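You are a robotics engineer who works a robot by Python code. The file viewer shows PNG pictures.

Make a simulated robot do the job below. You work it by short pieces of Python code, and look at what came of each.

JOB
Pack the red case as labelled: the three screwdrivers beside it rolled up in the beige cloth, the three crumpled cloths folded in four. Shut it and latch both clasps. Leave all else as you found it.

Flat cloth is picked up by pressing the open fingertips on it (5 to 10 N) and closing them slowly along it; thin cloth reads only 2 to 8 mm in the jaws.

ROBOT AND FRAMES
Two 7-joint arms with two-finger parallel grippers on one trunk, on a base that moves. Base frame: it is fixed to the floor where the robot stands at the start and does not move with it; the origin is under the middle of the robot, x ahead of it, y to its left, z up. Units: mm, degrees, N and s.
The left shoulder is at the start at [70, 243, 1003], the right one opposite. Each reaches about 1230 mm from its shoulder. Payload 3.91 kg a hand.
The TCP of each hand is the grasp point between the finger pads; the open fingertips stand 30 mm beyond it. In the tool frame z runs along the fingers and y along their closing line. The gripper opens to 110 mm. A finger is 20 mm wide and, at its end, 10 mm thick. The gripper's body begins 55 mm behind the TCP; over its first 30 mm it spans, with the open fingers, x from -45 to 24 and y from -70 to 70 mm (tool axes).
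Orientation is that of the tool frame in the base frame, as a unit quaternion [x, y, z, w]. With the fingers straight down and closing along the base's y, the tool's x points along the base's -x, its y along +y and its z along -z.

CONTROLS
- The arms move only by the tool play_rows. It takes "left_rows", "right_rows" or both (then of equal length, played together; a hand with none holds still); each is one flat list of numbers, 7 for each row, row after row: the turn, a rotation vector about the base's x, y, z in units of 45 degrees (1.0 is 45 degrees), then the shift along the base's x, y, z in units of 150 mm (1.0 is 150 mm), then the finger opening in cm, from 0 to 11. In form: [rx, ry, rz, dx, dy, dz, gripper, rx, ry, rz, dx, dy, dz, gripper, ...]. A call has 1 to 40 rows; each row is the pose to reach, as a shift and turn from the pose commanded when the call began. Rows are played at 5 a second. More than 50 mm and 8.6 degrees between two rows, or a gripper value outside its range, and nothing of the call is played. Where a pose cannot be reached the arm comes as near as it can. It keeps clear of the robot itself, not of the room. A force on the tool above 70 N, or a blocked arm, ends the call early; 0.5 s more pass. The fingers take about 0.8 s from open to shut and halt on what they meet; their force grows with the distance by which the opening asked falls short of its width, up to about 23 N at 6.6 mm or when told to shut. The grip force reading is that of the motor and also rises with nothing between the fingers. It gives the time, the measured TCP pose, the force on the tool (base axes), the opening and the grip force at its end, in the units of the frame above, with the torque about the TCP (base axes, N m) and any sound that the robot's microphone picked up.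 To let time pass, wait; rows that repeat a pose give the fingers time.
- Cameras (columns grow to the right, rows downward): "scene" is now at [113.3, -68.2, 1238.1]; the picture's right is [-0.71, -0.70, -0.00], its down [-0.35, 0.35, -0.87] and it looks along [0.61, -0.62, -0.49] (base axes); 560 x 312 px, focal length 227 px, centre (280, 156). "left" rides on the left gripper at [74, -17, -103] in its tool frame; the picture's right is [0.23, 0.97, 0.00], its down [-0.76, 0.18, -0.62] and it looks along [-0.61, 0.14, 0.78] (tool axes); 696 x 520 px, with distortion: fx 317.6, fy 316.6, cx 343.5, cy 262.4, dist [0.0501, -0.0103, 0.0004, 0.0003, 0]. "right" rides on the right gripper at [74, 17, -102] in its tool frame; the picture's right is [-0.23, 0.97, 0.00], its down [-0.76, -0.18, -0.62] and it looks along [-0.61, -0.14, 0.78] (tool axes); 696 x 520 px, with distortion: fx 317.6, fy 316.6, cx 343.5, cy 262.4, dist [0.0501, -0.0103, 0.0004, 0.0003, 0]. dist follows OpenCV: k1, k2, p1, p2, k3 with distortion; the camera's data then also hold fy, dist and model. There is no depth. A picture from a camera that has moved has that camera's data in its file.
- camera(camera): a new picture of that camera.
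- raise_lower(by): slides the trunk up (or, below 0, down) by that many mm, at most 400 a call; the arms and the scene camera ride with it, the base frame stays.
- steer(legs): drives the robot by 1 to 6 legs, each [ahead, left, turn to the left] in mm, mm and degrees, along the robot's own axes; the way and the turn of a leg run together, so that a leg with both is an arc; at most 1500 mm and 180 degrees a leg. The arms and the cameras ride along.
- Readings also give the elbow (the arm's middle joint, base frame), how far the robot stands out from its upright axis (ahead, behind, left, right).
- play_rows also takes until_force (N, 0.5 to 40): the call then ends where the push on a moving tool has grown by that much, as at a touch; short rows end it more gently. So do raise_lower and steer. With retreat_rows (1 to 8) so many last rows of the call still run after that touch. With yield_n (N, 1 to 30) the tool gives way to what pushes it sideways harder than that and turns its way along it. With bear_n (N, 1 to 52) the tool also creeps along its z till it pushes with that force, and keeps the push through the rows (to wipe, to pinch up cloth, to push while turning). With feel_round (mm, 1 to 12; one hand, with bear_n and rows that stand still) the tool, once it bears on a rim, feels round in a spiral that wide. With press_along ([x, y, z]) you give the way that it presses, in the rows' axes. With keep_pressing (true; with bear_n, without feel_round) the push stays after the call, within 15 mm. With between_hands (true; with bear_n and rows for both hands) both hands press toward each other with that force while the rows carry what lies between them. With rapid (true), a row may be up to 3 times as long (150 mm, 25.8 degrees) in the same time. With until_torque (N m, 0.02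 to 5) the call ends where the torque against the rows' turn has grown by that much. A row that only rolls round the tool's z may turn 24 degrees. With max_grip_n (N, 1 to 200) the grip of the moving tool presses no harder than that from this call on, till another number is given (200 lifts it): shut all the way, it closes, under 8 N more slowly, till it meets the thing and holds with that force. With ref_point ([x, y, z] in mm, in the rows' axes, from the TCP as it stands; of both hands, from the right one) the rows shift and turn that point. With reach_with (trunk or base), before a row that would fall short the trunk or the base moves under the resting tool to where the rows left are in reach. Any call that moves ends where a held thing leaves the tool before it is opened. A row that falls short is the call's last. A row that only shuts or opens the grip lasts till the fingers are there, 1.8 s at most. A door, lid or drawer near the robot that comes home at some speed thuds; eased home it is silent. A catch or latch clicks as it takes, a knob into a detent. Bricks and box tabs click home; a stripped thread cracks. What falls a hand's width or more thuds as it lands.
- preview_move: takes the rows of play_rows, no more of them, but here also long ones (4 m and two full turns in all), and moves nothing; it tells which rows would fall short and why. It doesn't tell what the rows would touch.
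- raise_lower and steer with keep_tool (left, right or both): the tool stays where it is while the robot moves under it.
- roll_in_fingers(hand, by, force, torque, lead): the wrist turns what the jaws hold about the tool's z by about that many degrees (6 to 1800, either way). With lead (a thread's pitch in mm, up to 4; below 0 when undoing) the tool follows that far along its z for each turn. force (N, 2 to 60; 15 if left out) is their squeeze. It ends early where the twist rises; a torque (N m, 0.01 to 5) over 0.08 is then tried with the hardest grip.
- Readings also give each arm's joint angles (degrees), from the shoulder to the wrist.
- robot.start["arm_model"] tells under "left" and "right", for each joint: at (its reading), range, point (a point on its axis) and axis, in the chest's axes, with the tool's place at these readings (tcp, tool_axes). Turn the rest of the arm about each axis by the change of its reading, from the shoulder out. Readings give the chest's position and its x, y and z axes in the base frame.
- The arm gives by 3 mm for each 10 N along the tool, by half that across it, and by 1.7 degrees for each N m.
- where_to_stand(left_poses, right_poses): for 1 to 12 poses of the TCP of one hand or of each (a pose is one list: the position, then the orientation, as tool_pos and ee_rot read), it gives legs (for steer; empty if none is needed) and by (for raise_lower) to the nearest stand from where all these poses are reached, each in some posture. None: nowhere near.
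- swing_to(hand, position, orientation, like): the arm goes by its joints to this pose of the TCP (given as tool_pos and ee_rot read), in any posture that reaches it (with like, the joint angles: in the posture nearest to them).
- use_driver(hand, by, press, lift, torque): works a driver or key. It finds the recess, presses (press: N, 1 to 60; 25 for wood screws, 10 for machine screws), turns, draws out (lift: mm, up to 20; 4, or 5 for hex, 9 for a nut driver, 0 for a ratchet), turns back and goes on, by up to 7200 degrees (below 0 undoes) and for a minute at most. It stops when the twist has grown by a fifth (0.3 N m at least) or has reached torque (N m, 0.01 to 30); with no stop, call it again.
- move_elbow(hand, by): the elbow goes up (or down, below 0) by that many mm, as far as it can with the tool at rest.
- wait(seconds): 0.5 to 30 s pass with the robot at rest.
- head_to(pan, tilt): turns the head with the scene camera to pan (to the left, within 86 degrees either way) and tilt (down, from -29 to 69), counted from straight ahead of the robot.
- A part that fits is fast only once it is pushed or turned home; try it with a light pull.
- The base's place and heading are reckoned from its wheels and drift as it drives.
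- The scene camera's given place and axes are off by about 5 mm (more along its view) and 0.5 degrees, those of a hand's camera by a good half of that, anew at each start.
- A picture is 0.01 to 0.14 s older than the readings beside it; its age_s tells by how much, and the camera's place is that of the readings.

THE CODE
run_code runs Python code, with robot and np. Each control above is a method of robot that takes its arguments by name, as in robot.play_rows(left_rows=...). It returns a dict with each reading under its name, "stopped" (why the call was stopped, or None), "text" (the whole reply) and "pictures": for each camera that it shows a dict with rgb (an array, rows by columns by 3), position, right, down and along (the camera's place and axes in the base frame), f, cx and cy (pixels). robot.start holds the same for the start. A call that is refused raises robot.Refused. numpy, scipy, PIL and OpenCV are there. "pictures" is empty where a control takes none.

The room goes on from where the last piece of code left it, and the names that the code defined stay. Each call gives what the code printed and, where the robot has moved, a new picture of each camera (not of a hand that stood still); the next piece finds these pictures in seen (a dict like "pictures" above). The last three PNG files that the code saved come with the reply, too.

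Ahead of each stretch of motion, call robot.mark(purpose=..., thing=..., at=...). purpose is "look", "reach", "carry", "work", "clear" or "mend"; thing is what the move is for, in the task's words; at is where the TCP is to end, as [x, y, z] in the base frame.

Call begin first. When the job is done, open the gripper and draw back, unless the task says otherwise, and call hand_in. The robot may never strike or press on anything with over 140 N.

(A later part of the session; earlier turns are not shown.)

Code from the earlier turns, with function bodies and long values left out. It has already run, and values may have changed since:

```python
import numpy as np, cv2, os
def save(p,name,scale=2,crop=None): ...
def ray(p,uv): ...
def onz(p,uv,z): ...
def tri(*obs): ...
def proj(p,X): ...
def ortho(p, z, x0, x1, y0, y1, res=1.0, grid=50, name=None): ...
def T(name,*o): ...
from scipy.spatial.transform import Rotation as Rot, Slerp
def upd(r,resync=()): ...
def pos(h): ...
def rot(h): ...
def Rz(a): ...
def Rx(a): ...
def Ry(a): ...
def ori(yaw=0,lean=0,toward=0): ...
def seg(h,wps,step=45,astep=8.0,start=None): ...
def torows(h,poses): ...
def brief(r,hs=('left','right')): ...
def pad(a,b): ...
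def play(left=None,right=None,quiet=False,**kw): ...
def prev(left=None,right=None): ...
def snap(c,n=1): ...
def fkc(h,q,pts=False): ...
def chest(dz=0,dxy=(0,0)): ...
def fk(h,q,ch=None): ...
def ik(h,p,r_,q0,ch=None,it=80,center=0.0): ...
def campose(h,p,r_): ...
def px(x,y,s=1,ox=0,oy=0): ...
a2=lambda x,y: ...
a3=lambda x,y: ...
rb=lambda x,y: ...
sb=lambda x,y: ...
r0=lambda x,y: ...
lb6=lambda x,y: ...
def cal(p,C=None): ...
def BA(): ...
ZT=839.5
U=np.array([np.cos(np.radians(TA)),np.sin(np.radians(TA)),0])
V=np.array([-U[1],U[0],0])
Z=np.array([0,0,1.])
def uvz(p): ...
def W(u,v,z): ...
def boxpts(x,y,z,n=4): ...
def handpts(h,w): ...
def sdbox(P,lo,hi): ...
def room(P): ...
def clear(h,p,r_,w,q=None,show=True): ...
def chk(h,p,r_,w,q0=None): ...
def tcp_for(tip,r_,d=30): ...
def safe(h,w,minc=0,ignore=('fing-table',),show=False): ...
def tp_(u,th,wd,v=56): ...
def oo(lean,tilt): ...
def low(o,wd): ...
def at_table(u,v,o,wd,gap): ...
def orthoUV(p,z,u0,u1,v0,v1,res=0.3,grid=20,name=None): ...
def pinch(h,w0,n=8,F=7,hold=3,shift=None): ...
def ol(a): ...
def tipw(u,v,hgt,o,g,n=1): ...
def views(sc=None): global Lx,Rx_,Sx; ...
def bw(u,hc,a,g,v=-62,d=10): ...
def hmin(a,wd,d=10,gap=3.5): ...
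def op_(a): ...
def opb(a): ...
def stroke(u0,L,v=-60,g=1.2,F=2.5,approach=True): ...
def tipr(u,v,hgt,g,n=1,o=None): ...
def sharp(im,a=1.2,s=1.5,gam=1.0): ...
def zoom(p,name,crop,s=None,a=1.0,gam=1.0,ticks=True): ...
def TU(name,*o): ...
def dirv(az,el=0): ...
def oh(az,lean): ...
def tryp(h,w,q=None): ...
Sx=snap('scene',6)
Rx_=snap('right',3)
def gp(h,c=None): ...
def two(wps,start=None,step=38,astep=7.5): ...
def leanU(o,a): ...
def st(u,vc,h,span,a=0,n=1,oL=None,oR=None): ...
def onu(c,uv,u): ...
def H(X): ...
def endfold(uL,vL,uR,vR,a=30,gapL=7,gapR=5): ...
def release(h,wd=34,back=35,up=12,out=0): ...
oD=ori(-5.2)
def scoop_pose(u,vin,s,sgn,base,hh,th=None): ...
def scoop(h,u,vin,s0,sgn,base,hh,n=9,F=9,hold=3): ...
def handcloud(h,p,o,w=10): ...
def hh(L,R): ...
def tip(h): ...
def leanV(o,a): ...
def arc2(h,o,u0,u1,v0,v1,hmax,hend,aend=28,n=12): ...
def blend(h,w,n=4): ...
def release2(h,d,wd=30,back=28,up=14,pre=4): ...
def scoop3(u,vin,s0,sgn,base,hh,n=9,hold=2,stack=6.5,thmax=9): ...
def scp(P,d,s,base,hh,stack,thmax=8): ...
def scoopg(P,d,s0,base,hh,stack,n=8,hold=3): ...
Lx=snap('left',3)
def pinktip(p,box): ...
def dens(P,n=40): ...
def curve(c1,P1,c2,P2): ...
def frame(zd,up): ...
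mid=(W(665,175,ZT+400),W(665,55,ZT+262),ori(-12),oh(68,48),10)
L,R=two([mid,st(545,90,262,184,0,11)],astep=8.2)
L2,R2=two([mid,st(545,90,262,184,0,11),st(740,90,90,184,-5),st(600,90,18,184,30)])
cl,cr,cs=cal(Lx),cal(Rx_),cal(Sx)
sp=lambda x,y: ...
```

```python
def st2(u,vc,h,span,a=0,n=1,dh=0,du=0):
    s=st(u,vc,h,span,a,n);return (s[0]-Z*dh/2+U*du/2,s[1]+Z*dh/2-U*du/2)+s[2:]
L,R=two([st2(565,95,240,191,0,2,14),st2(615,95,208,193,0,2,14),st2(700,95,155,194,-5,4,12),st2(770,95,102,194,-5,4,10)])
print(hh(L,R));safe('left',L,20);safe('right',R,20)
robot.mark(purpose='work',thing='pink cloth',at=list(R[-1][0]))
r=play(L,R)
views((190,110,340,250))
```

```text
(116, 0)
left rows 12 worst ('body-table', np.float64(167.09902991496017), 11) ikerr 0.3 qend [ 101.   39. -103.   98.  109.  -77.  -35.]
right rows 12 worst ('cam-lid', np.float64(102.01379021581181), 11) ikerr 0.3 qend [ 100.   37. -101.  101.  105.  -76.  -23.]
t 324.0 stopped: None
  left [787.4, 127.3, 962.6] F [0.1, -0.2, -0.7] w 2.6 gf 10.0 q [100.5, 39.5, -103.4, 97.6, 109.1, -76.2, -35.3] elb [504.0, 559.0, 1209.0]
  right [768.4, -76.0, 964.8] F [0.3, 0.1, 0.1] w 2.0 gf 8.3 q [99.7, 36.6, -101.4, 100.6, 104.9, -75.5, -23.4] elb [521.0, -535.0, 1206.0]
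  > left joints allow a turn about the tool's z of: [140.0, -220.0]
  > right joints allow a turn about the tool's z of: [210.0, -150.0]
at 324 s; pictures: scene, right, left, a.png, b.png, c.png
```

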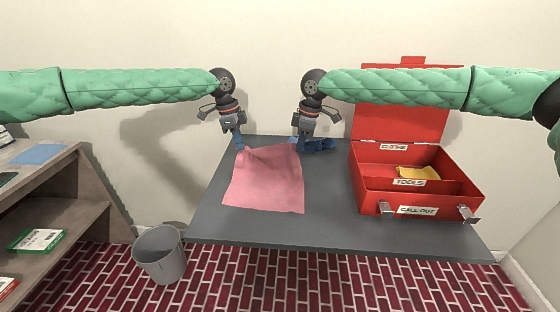

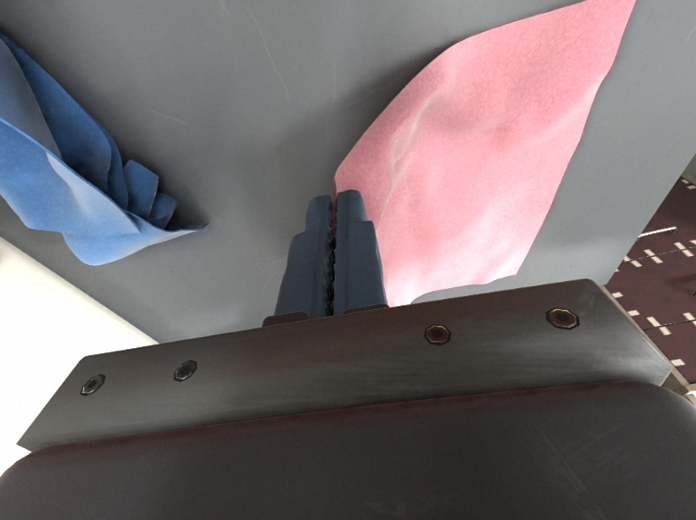

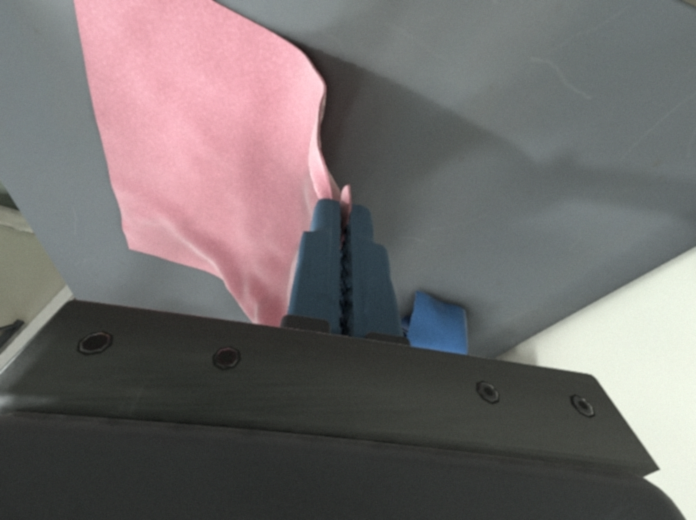

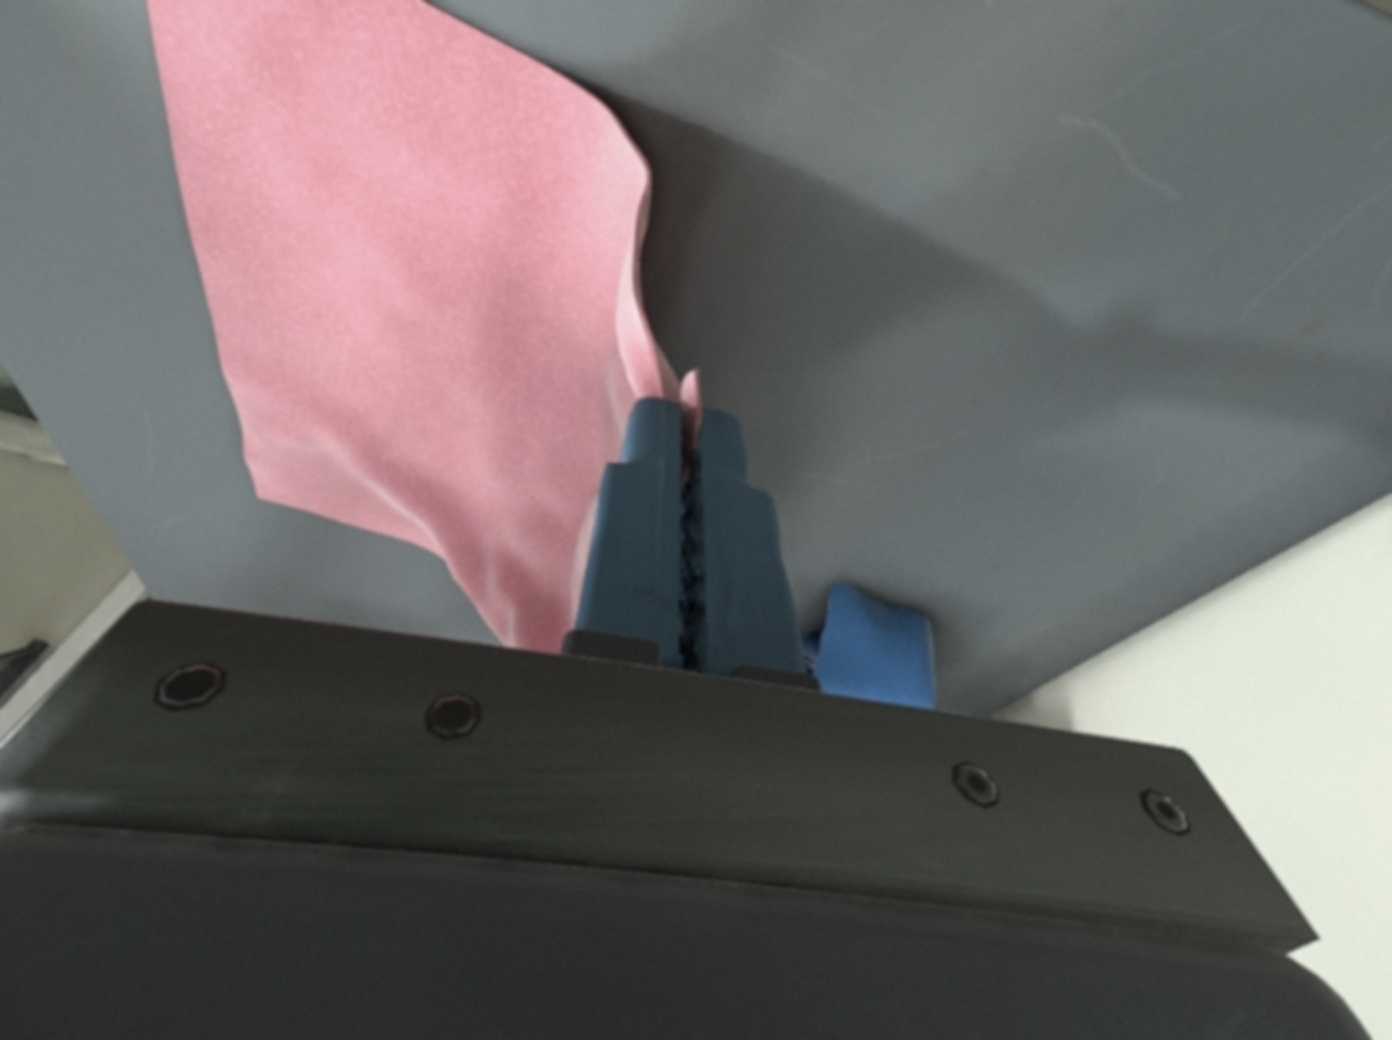

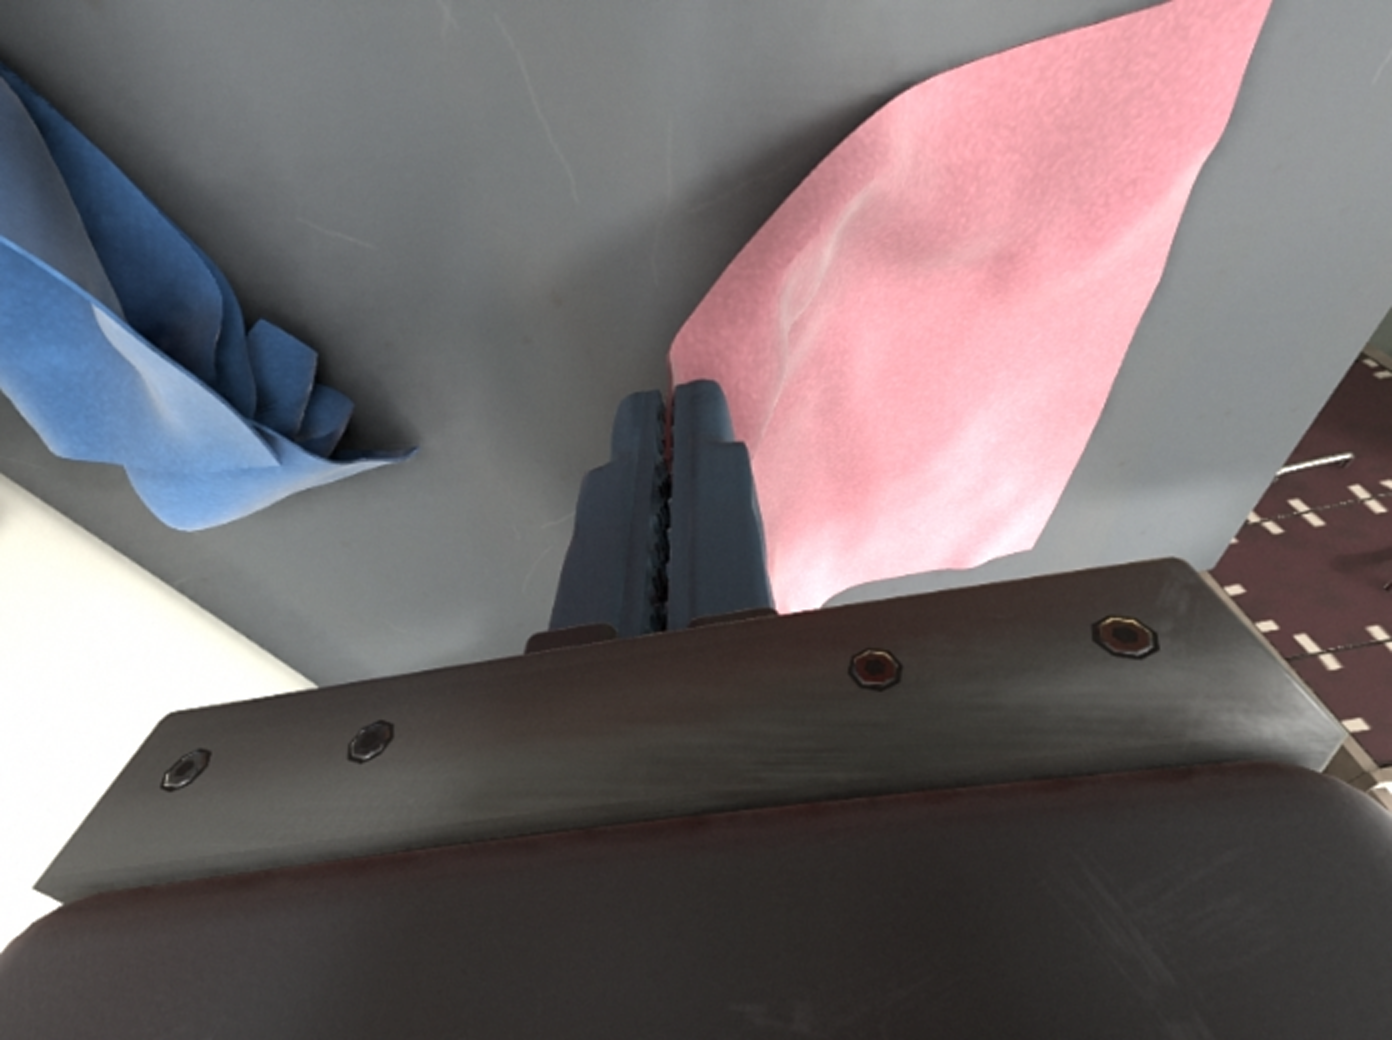

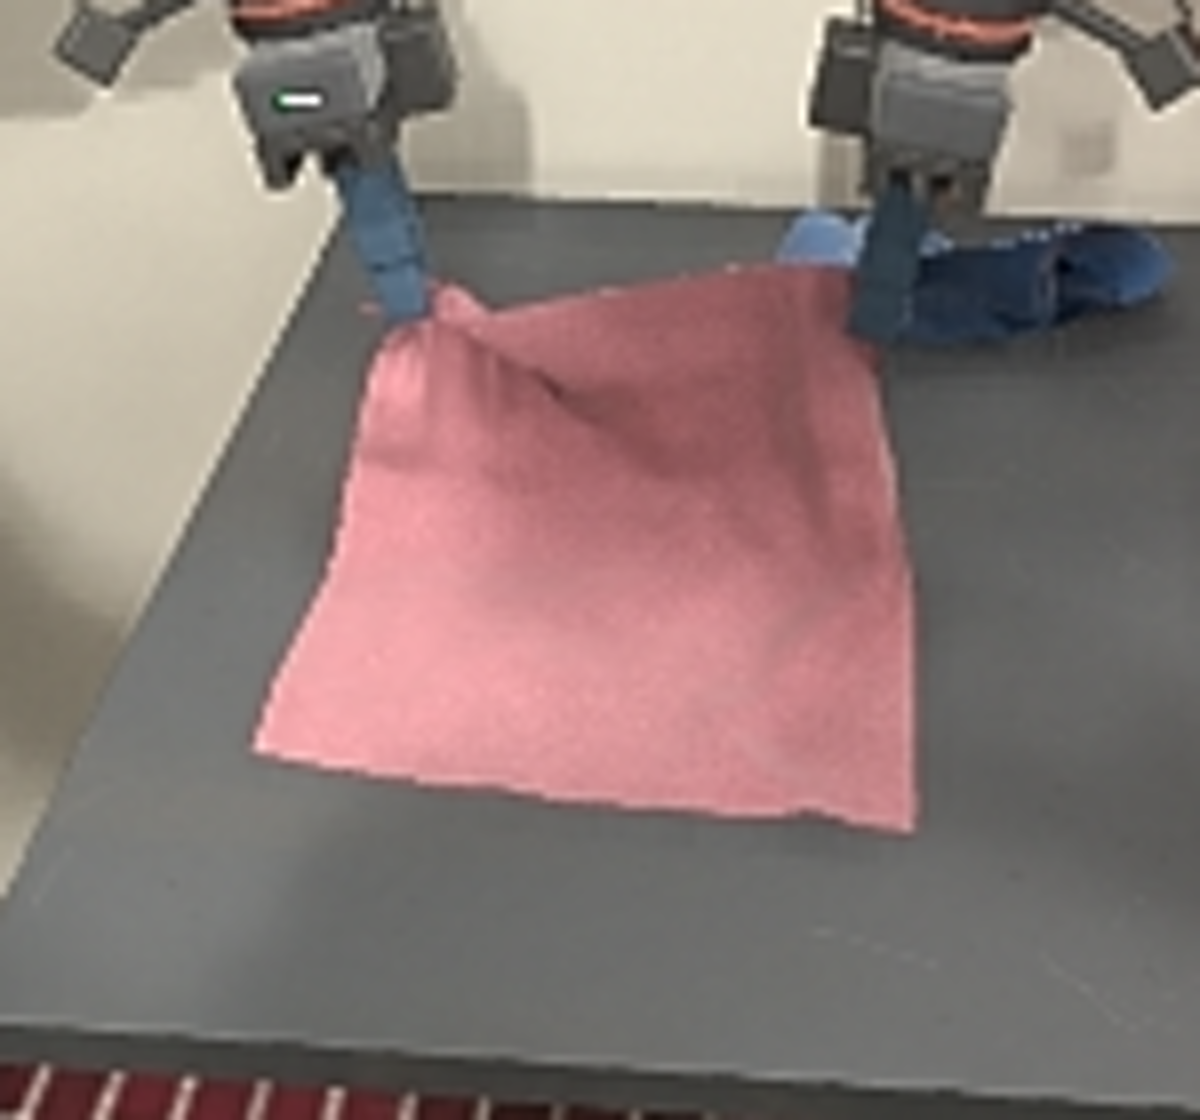

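```python
cl,cr,cs=cal(Lx),cal(Rx_),cal(Sx)
sp=lambda x,y:(190+x/8-.5,110+y/8-.5)
print('D',H(onz(cs,sp(252,751),ZT+2)),H(onz(cr,(516,274),ZT+2)))
print('C',H(onz(cs,sp(915,833),ZT+2)),H(onz(cl,(129,248),ZT+2)))
print('left edge',H(onz(cl,(214,0),ZT+2)),H(onz(cl,(270,30),ZT+2)),'right edge',H(onz(cr,(588,0),ZT+2)),H(onz(cr,(480,34),ZT+2)))
BLUE_L4=Lx;BLUE_R4=Rx_
```

```text
D [604.8 225.7   2. ] [609.2 224.5   2. ]
C [585.3 -25.7   2. ] [582.2 -27.1   2. ]
left edge [672.8 223.    2. ] [702.9 220.6   2. ] right edge [614.7 -23.5   2. ] [672.9 -23.8   2. ]
at 324 s; pictures: none, as the robot has not moved
```

```python
e=endfold(632,187,611,-15,gapL=8,gapR=5)
print(H(e[0]),H(e[1]),np.linalg.norm(e[0]-e[1]))
L,R=two([st2(728,90,100,197,5,2,8,10),st2(675,88,80,199,18,3,6,18),st2(638,86,48,201,27,2,4,22),e])
print(hh(L,R));safe('left',L,10);safe('right',R,10)
robot.mark(purpose='work',thing='pink cloth',at=list(R[-1][0]))
r=play(L,R)
views((190,110,340,250))
```

```text
[631.  187.4  17.2] [606.1 -16.7  20.5] 205.69713800499957
(124, 0)
left rows 9 worst ('body-table', np.float64(54.70404169427752), 8) ikerr 0.0 qend [  98.   53. -111.  133.   53.  -58.   -1.]
right rows 9 worst ('cam-case', np.float64(51.24813736438597), 7) ikerr 0.0 qend [  98.   42. -113.  136.   49.  -71.   17.]
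t 327.1 stopped: None
  left [632.5, 137.3, 878.6] F [-0.6, -0.1, 0.2] w 2.6 gf 10.0 q [95.7, 53.2, -109.8, 132.5, 53.2, -58.6, -2.3] elb [421.0, 655.0, 1160.0]
  right [592.6, -74.9, 875.0] F [0.1, 0.9, 1.2] w 2.0 gf 8.6 q [97.0, 42.3, -111.9, 135.8, 48.0, -71.2, 16.1] elb [492.0, -581.0, 1175.0]
  > left joints allow a turn about the tool's z of: [190.0, -190.0]
  > right joints allow a turn about the tool's z of: [210.0, -220.0]
at 327 s; pictures: scene, right, left, a.png, b.png, c.png
```

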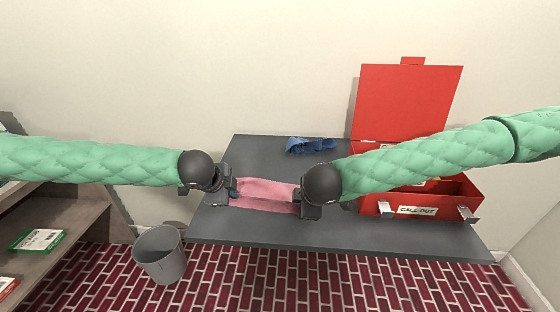

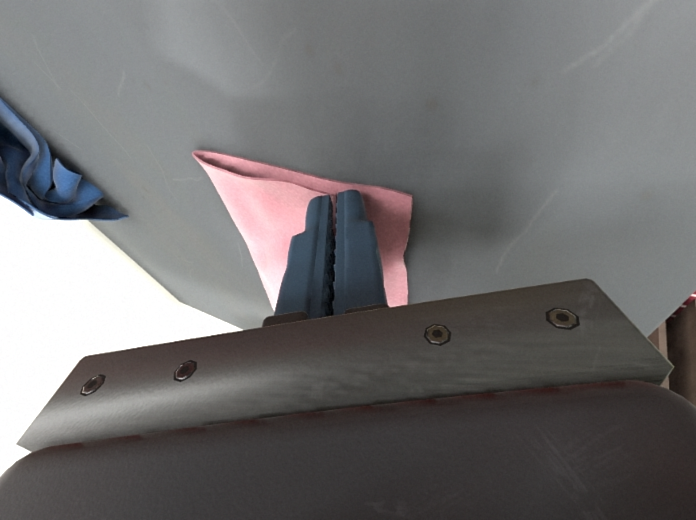

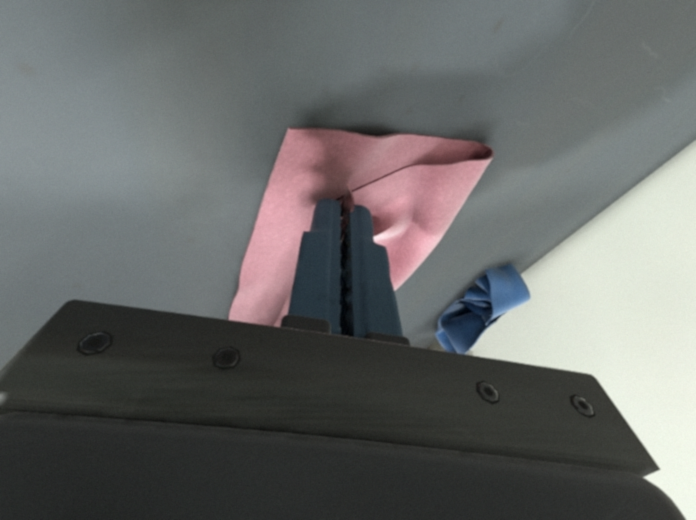

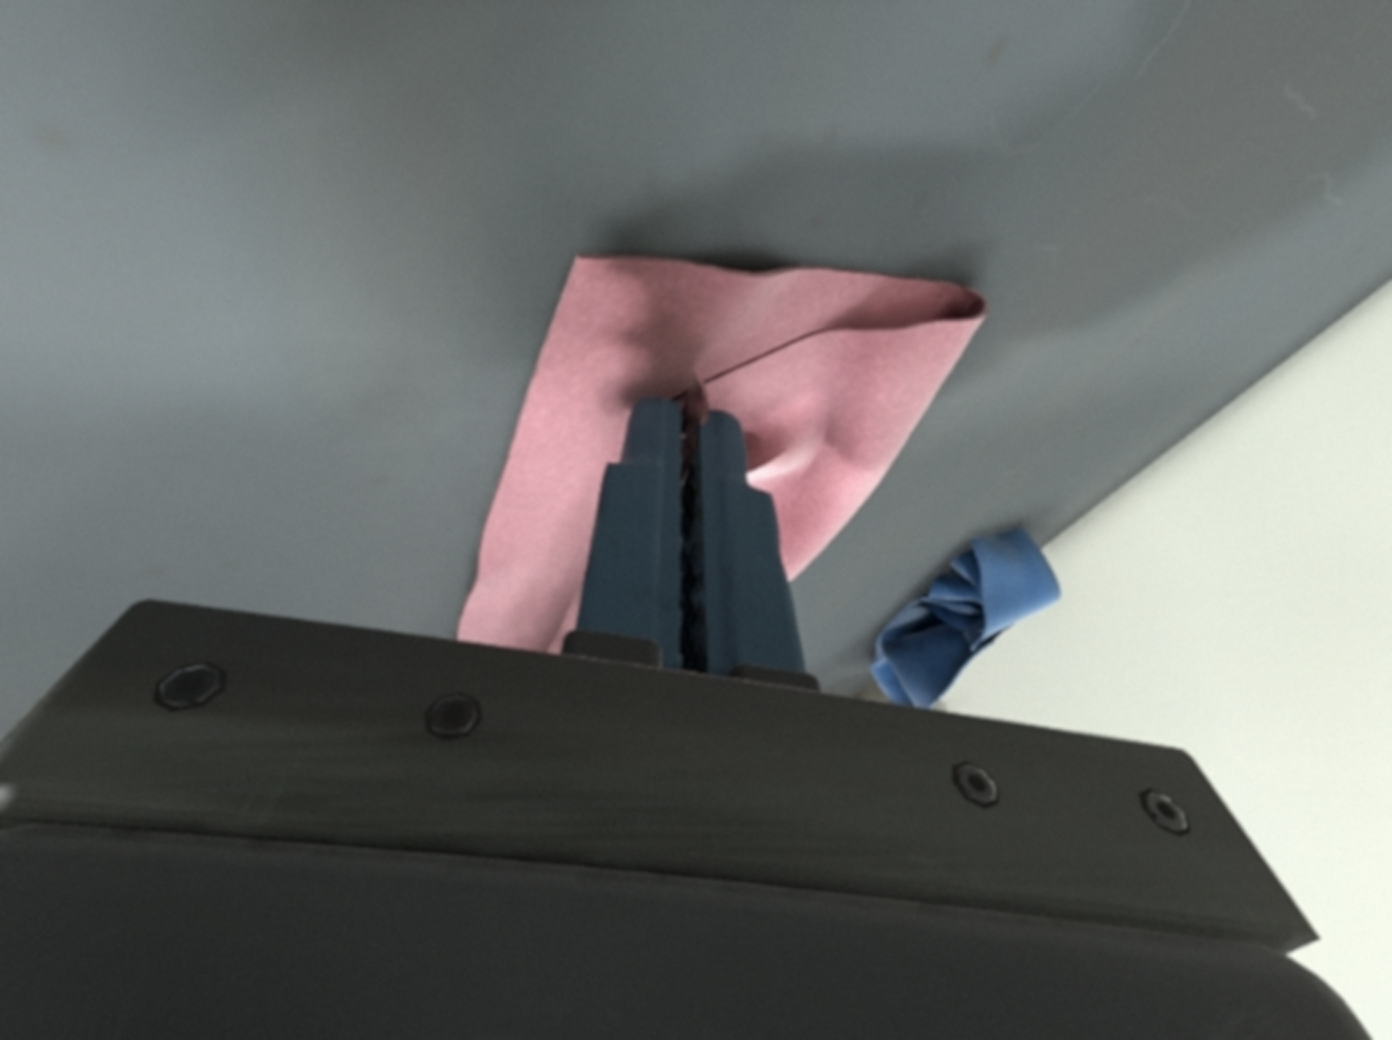

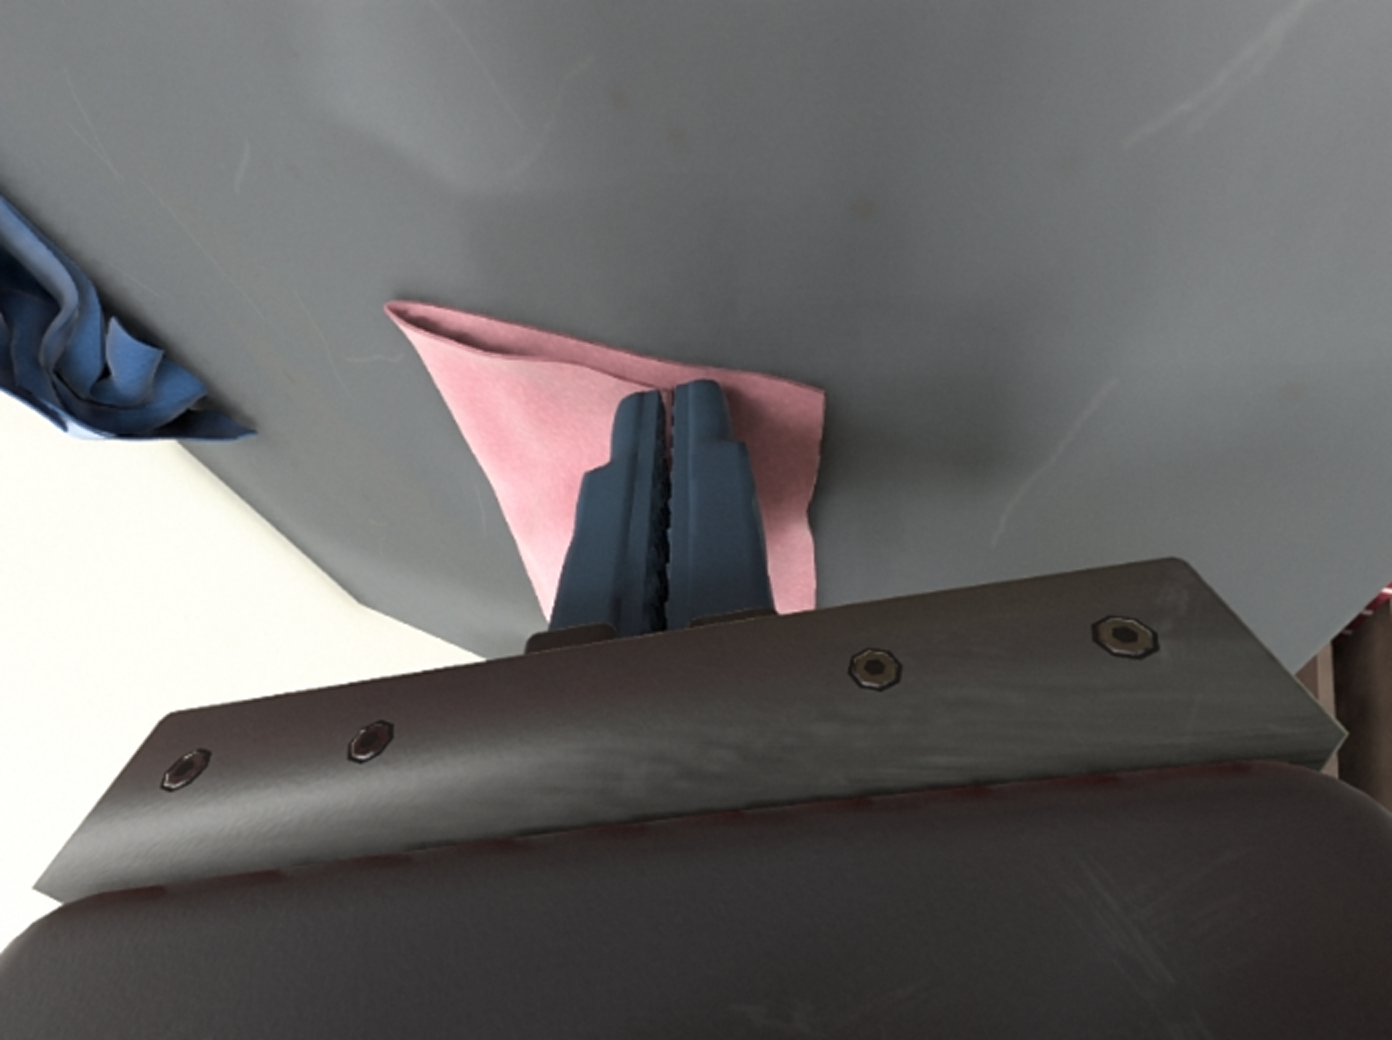

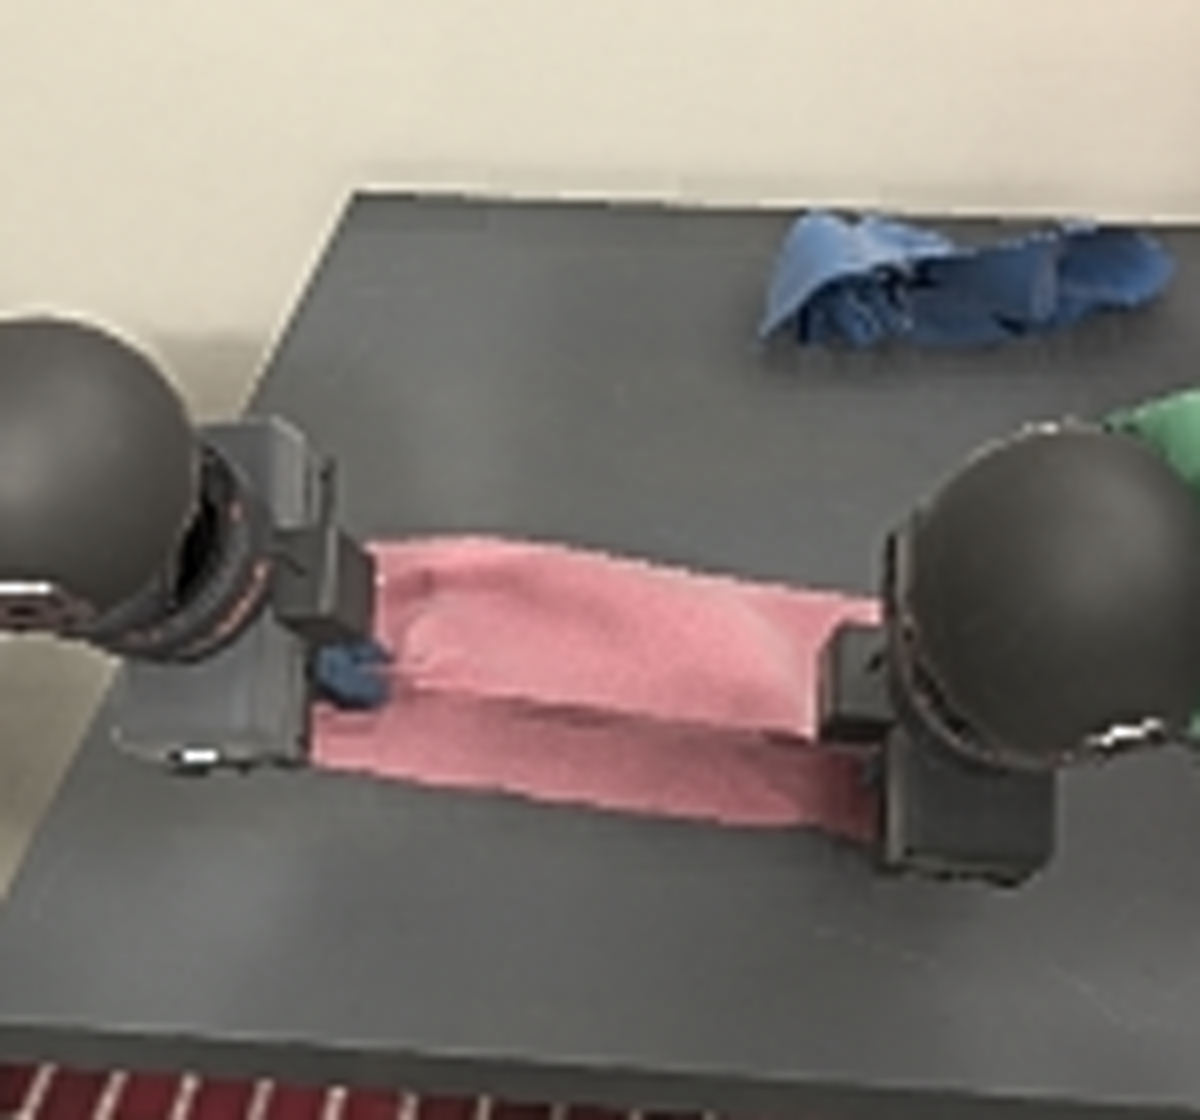

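```python
cl,cr,cs=cal(Lx),cal(Rx_),cal(Sx)
print('D',H(onz(cl,(289,128),ZT+2)),'foldL',H(onz(cl,(492,153),ZT+6)),'top edge',H(onz(cl,(415,165),ZT+5)),H(onz(cl,(340,198),ZT+7)))
print('C',H(onz(cr,(412,196),ZT+2)),'foldR',H(onz(cr,(192,153),ZT+4)),'top',H(onz(cr,(333,195),ZT+8)))
print(tip('left'),tip('right'))
zoom(Lx,'a.png',(270,110,500,300),a=1.6,gam=1.2)
```

```text
D [601.2 223.5   2. ] foldL [719.2 214.4   6. ] top edge [668.2 208.    5. ] [630.1 192.6   7. ]
C [581.8 -21.7   2. ] foldR [711.6 -33.2   4. ] top [617.9 -21.4   8. ]
[632.  187.   15.5] [611. -15.  12.]
at 327 s; pictures: a.png
```

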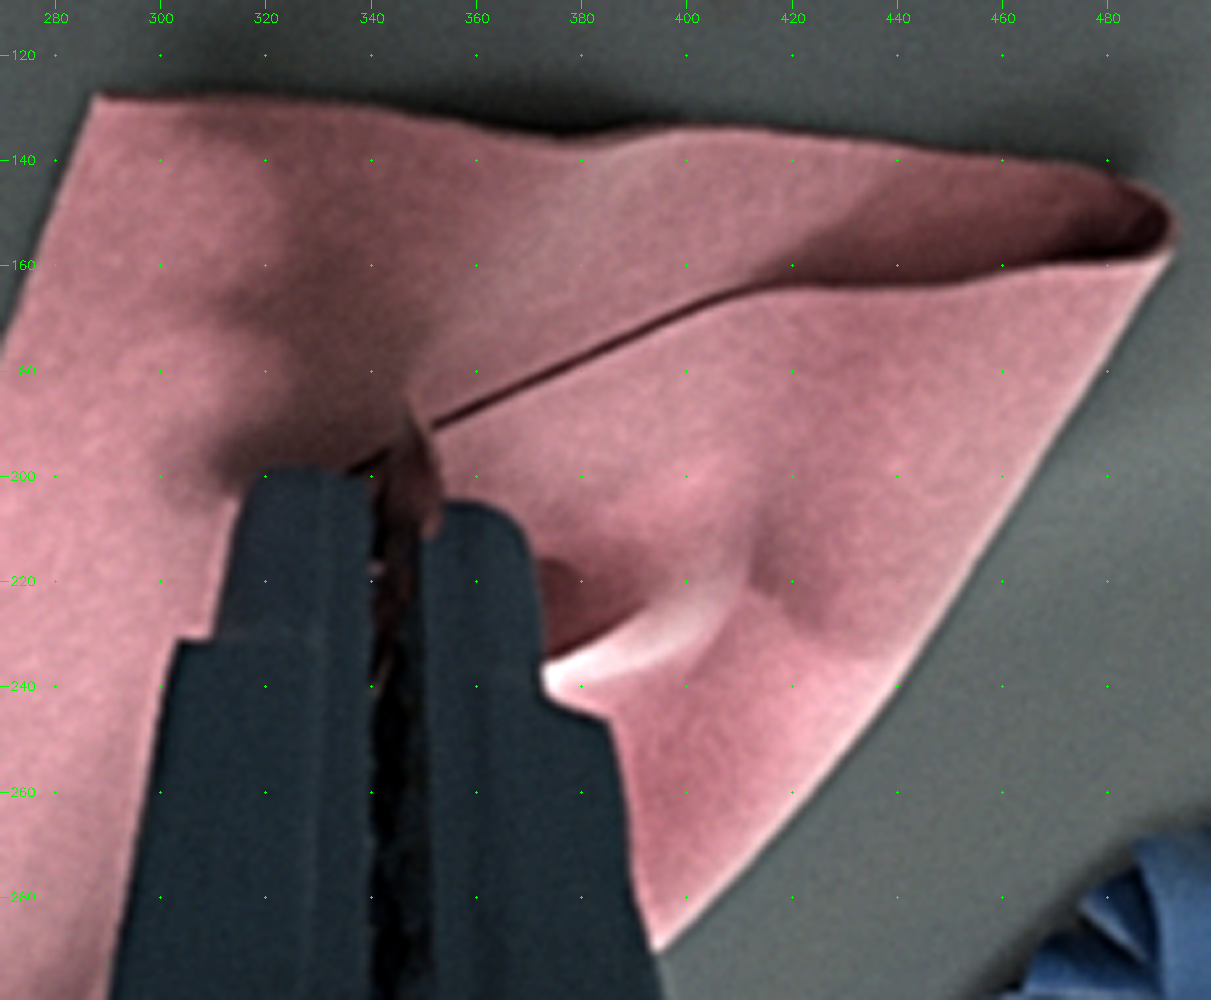

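```python
dL=(-U+0.5*V);dL/=np.linalg.norm(dL)
L=seg('left',release2('left',dL,wd=34,back=35,up=12,pre=6)+[tipw(600,205,70,leanU(ori(-72),14),3.4),tipw(655,165,100,ori(-40),3.4)])
R=seg('right',release2('right',-U,wd=34,back=35,up=12,pre=6)+[tipw(570,-25,60,leanU(ori(55),14),3.5),tipw(597,-22,70,oD,3.5)])
h_=hh(L,R);print(len(L),len(R),h_);assert h_[0]>10
safe('left',L,10);safe('right',R,10)
robot.mark(purpose='clear',thing='pink cloth',at=list(R[-1][0]))
r=play(L,R)
views((190,110,340,250))
cl,cr,cs=cal(Lx),cal(Rx_),cal(Sx)
orthoUV(cr,ZT+3,560,740,-50,250,0.25,20,'b.png');orthoUV(cl,ZT+3,560,740,-50,250,0.25,20,'a.png')
```

```text
14 18 (35, 17)
left rows 14 worst ('body-table', np.float64(57.27269868840426), 0) ikerr 0.3 qend [ 103.   41. -103.  116.   97.  -82.   34.]
right rows 18 worst ('cam-case', np.float64(50.03511391345842), 2) ikerr 0.1 qend [ 96.  41. -98. 125.  92. -84.  89.]
t 331.8 stopped: None
  left [667.0, 105.3, 967.2] F [-0.4, 0.2, -0.6] w 33.7 gf 0.1 q [103.4, 40.8, -103.7, 116.3, 96.8, -81.4, 33.4] elb [493.0, 569.0, 1228.0]
  right [592.5, -76.9, 937.4] F [0.0, 0.0, 0.4] w 33.7 gf 0.0 q [96.6, 40.5, -98.6, 124.8, 91.6, -84.0, 89.1] elb [503.0, -565.0, 1181.0]
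  > left joints allow a turn about the tool's z of: [200.0, -140.0]
  > right joints allow a turn about the tool's z of: [80.0, -260.0]
at 332 s; pictures: scene, right, left, c.png, b.png, a.png
```

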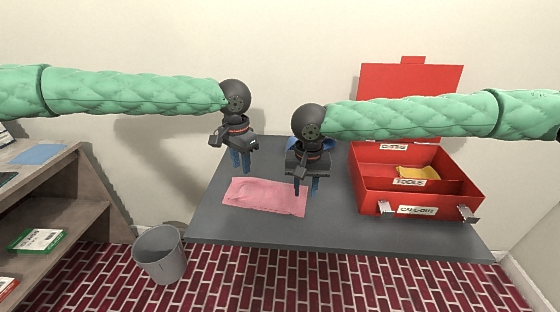

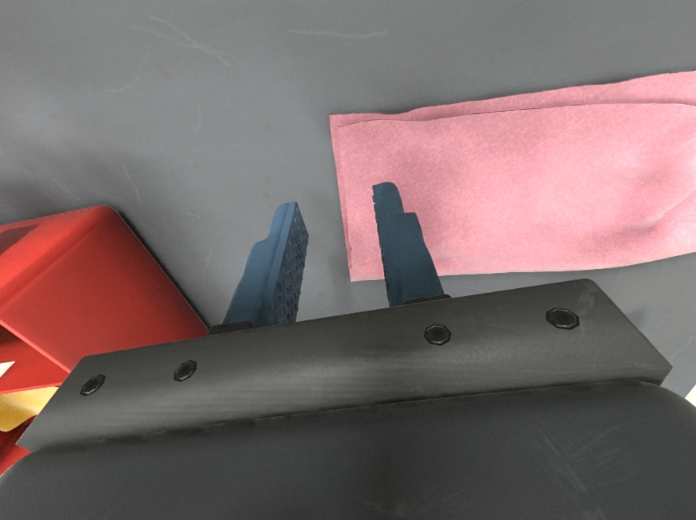

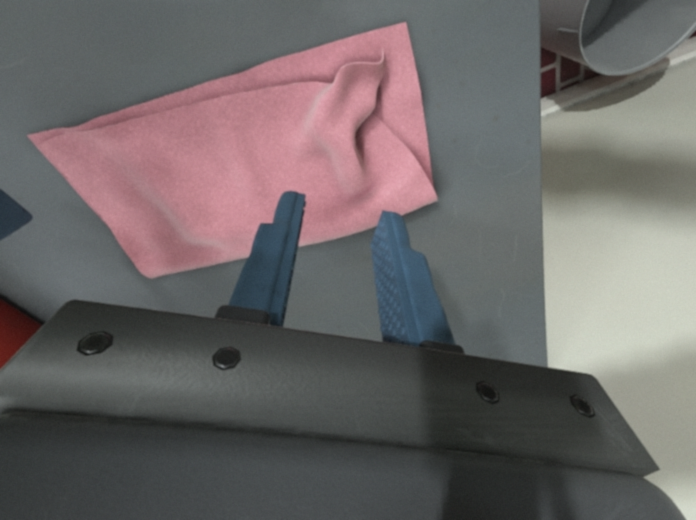

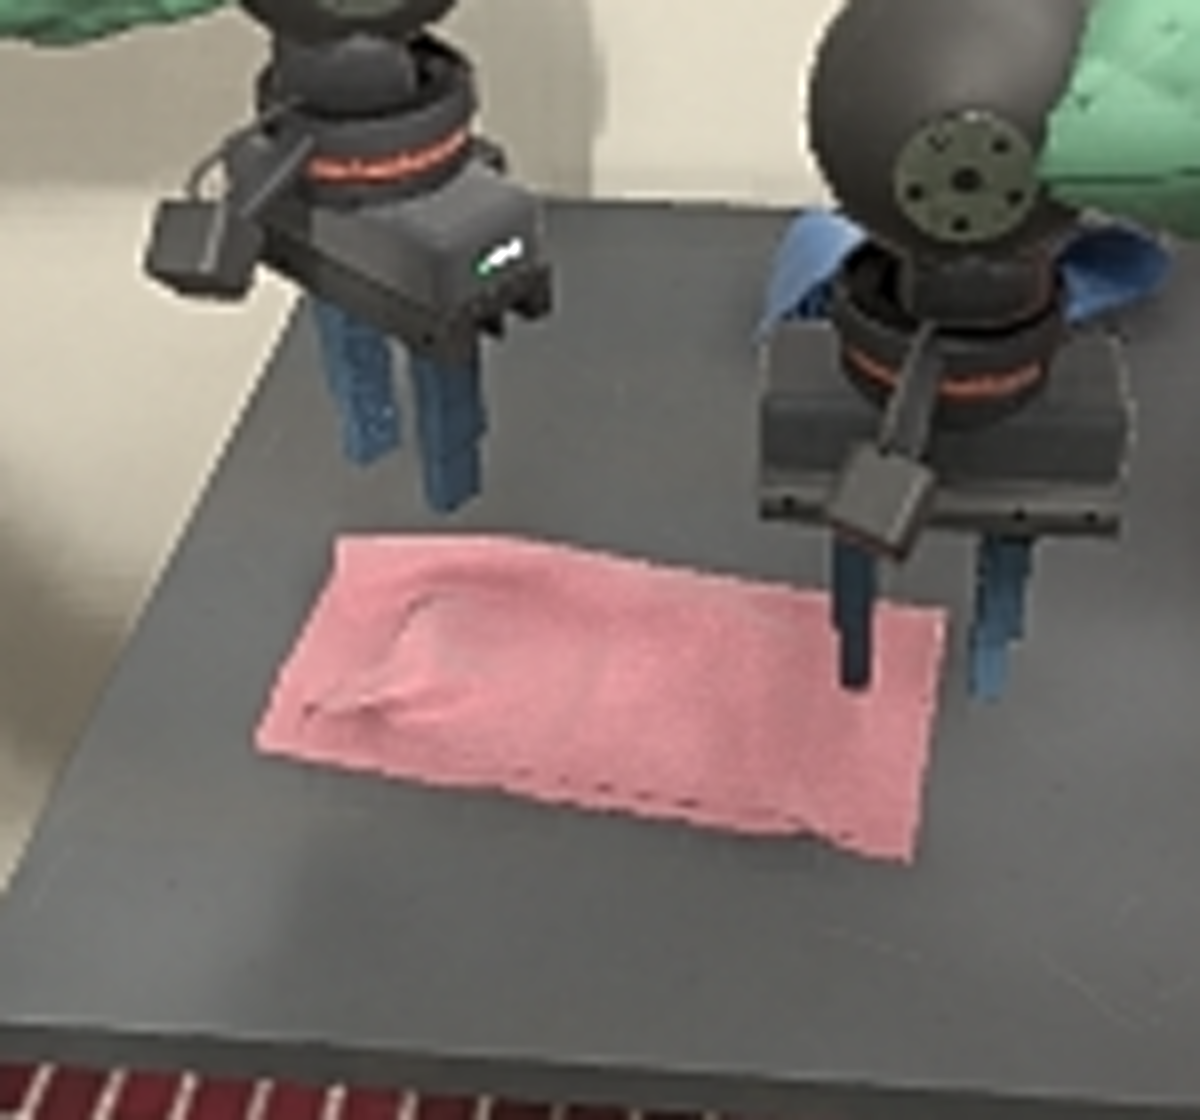

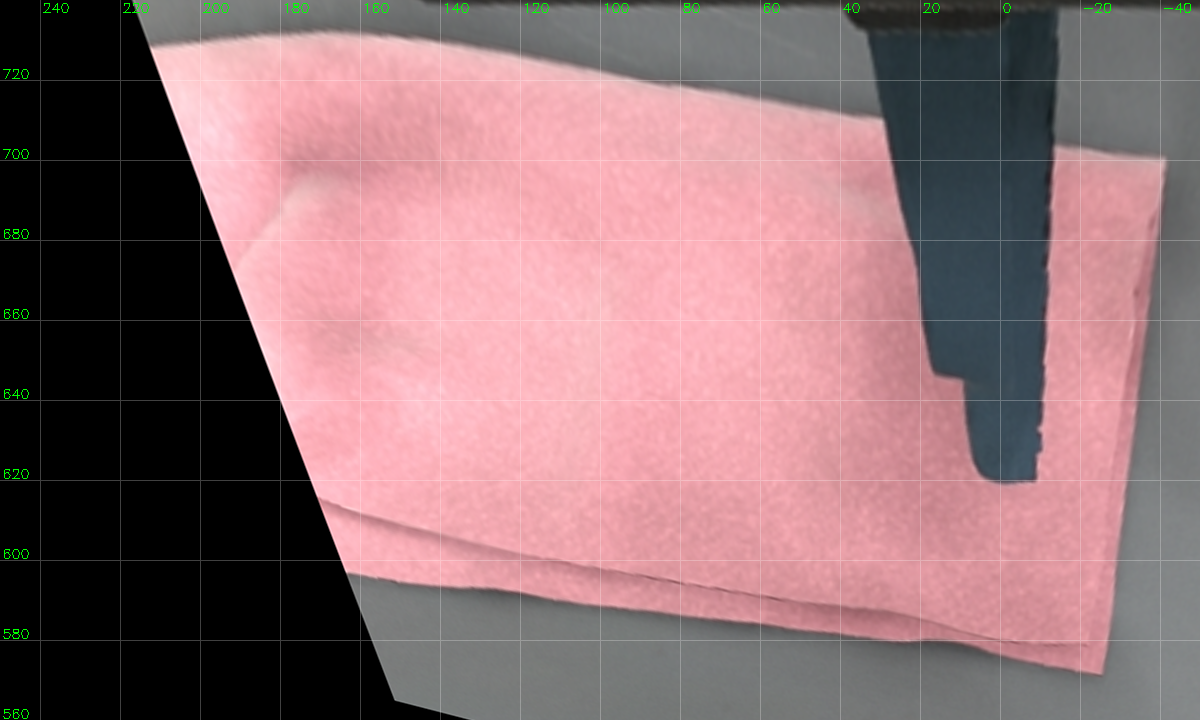

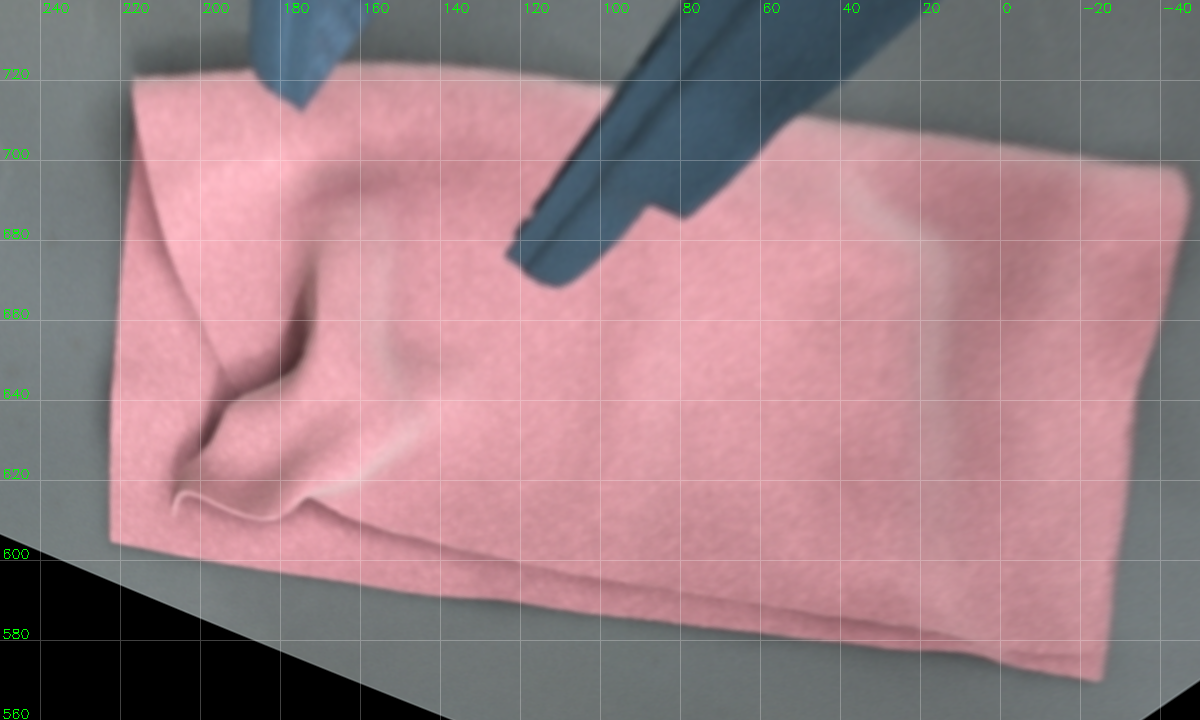

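```python
def setframe(a):
    global U2,V2,oD2
    U2=Rz(a).apply(U);V2=Rz(a).apply(V);oD2=ori(-5.2+a)
def leanU2(o,a): return Rot.from_rotvec(-V2*np.radians(a))*o
def leanV2(o,a): return Rot.from_rotvec(-U2*np.radians(a))*o
setframe(-7.5)
w=scoopg((597.5,-1),V2,35,oD2,3.8,2.5,n=7)
R=seg('right',[w[0]+(3,)])
oLf=leanU2(oD2,-21)
L=seg('left',[tipw(720,90,90,leanU(ori(-25),-12),3.6),tipw(722,-15,60,oLf,3.7)])
h_=hh(L,R+w);print(len(L),len(R),h_);assert h_[0]>10
safe('left',L,10);safe('right',R+w,10)
robot.mark(purpose='reach',thing='pink cloth',at=list(w[0][0]))
r=play(L,R)
r=play(right=w,bear_n=9)
print(tip('right'))
views((250,130,340,230));zoom(Rx_,'b.png',(260,110,440,330),a=1.3,gam=1.2)
cl,cr,cs=cal(Lx),cal(Rx_),cal(Sx);orthoUV(cl,ZT+4,560,740,-70,230,0.25,20,'c.png')
```

```text
6 3 (26, 4)
left rows 6 worst ('body-case', np.float64(105.5051691611337), 5) ikerr 0.0 qend [  98.   15. -104.   88.  116.  -90.   56.]
right rows 14 worst ('body-table', np.float64(80.03991908830972), 12) ikerr 0.1 qend [  90.   42. -100.  125.   84.  -74.   97.]
t 334.0 stopped: None
  left [729.1, -82.8, 925.7] F [-0.4, 0.2, -0.6] w 36.6 gf 0.0 q [97.7, 15.5, -104.3, 87.8, 115.8, -89.8, 56.0] elb [597.0, 352.0, 1199.0]
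  right [591.5, -74.9, 871.8] F [0.8, 1.6, 5.3] w 33.3 gf 0.1 q [91.5, 41.2, -101.1, 125.0, 84.5, -77.9, 96.8] elb [501.0, -571.0, 1141.0]
  > left joints allow a turn about the tool's z of: [230.0, -140.0]
  > right joints allow a turn about the tool's z of: [70.0, -270.0]
t 336.9 stopped: None
  right [594.6, -60.6, 872.1] F [-1.0, -0.6, 7.7] w 3.0 gf 15.8 q [90.1, 41.3, -99.6, 125.0, 83.4, -74.6, 96.8] elb [501.0, -572.0, 1131.0]
  > right joints allow a turn about the tool's z of: [70.0, -270.0]
[598.3  -2.5   2.9]
at 337 s; pictures: scene, right, left, a.png, b.png, c.png
```

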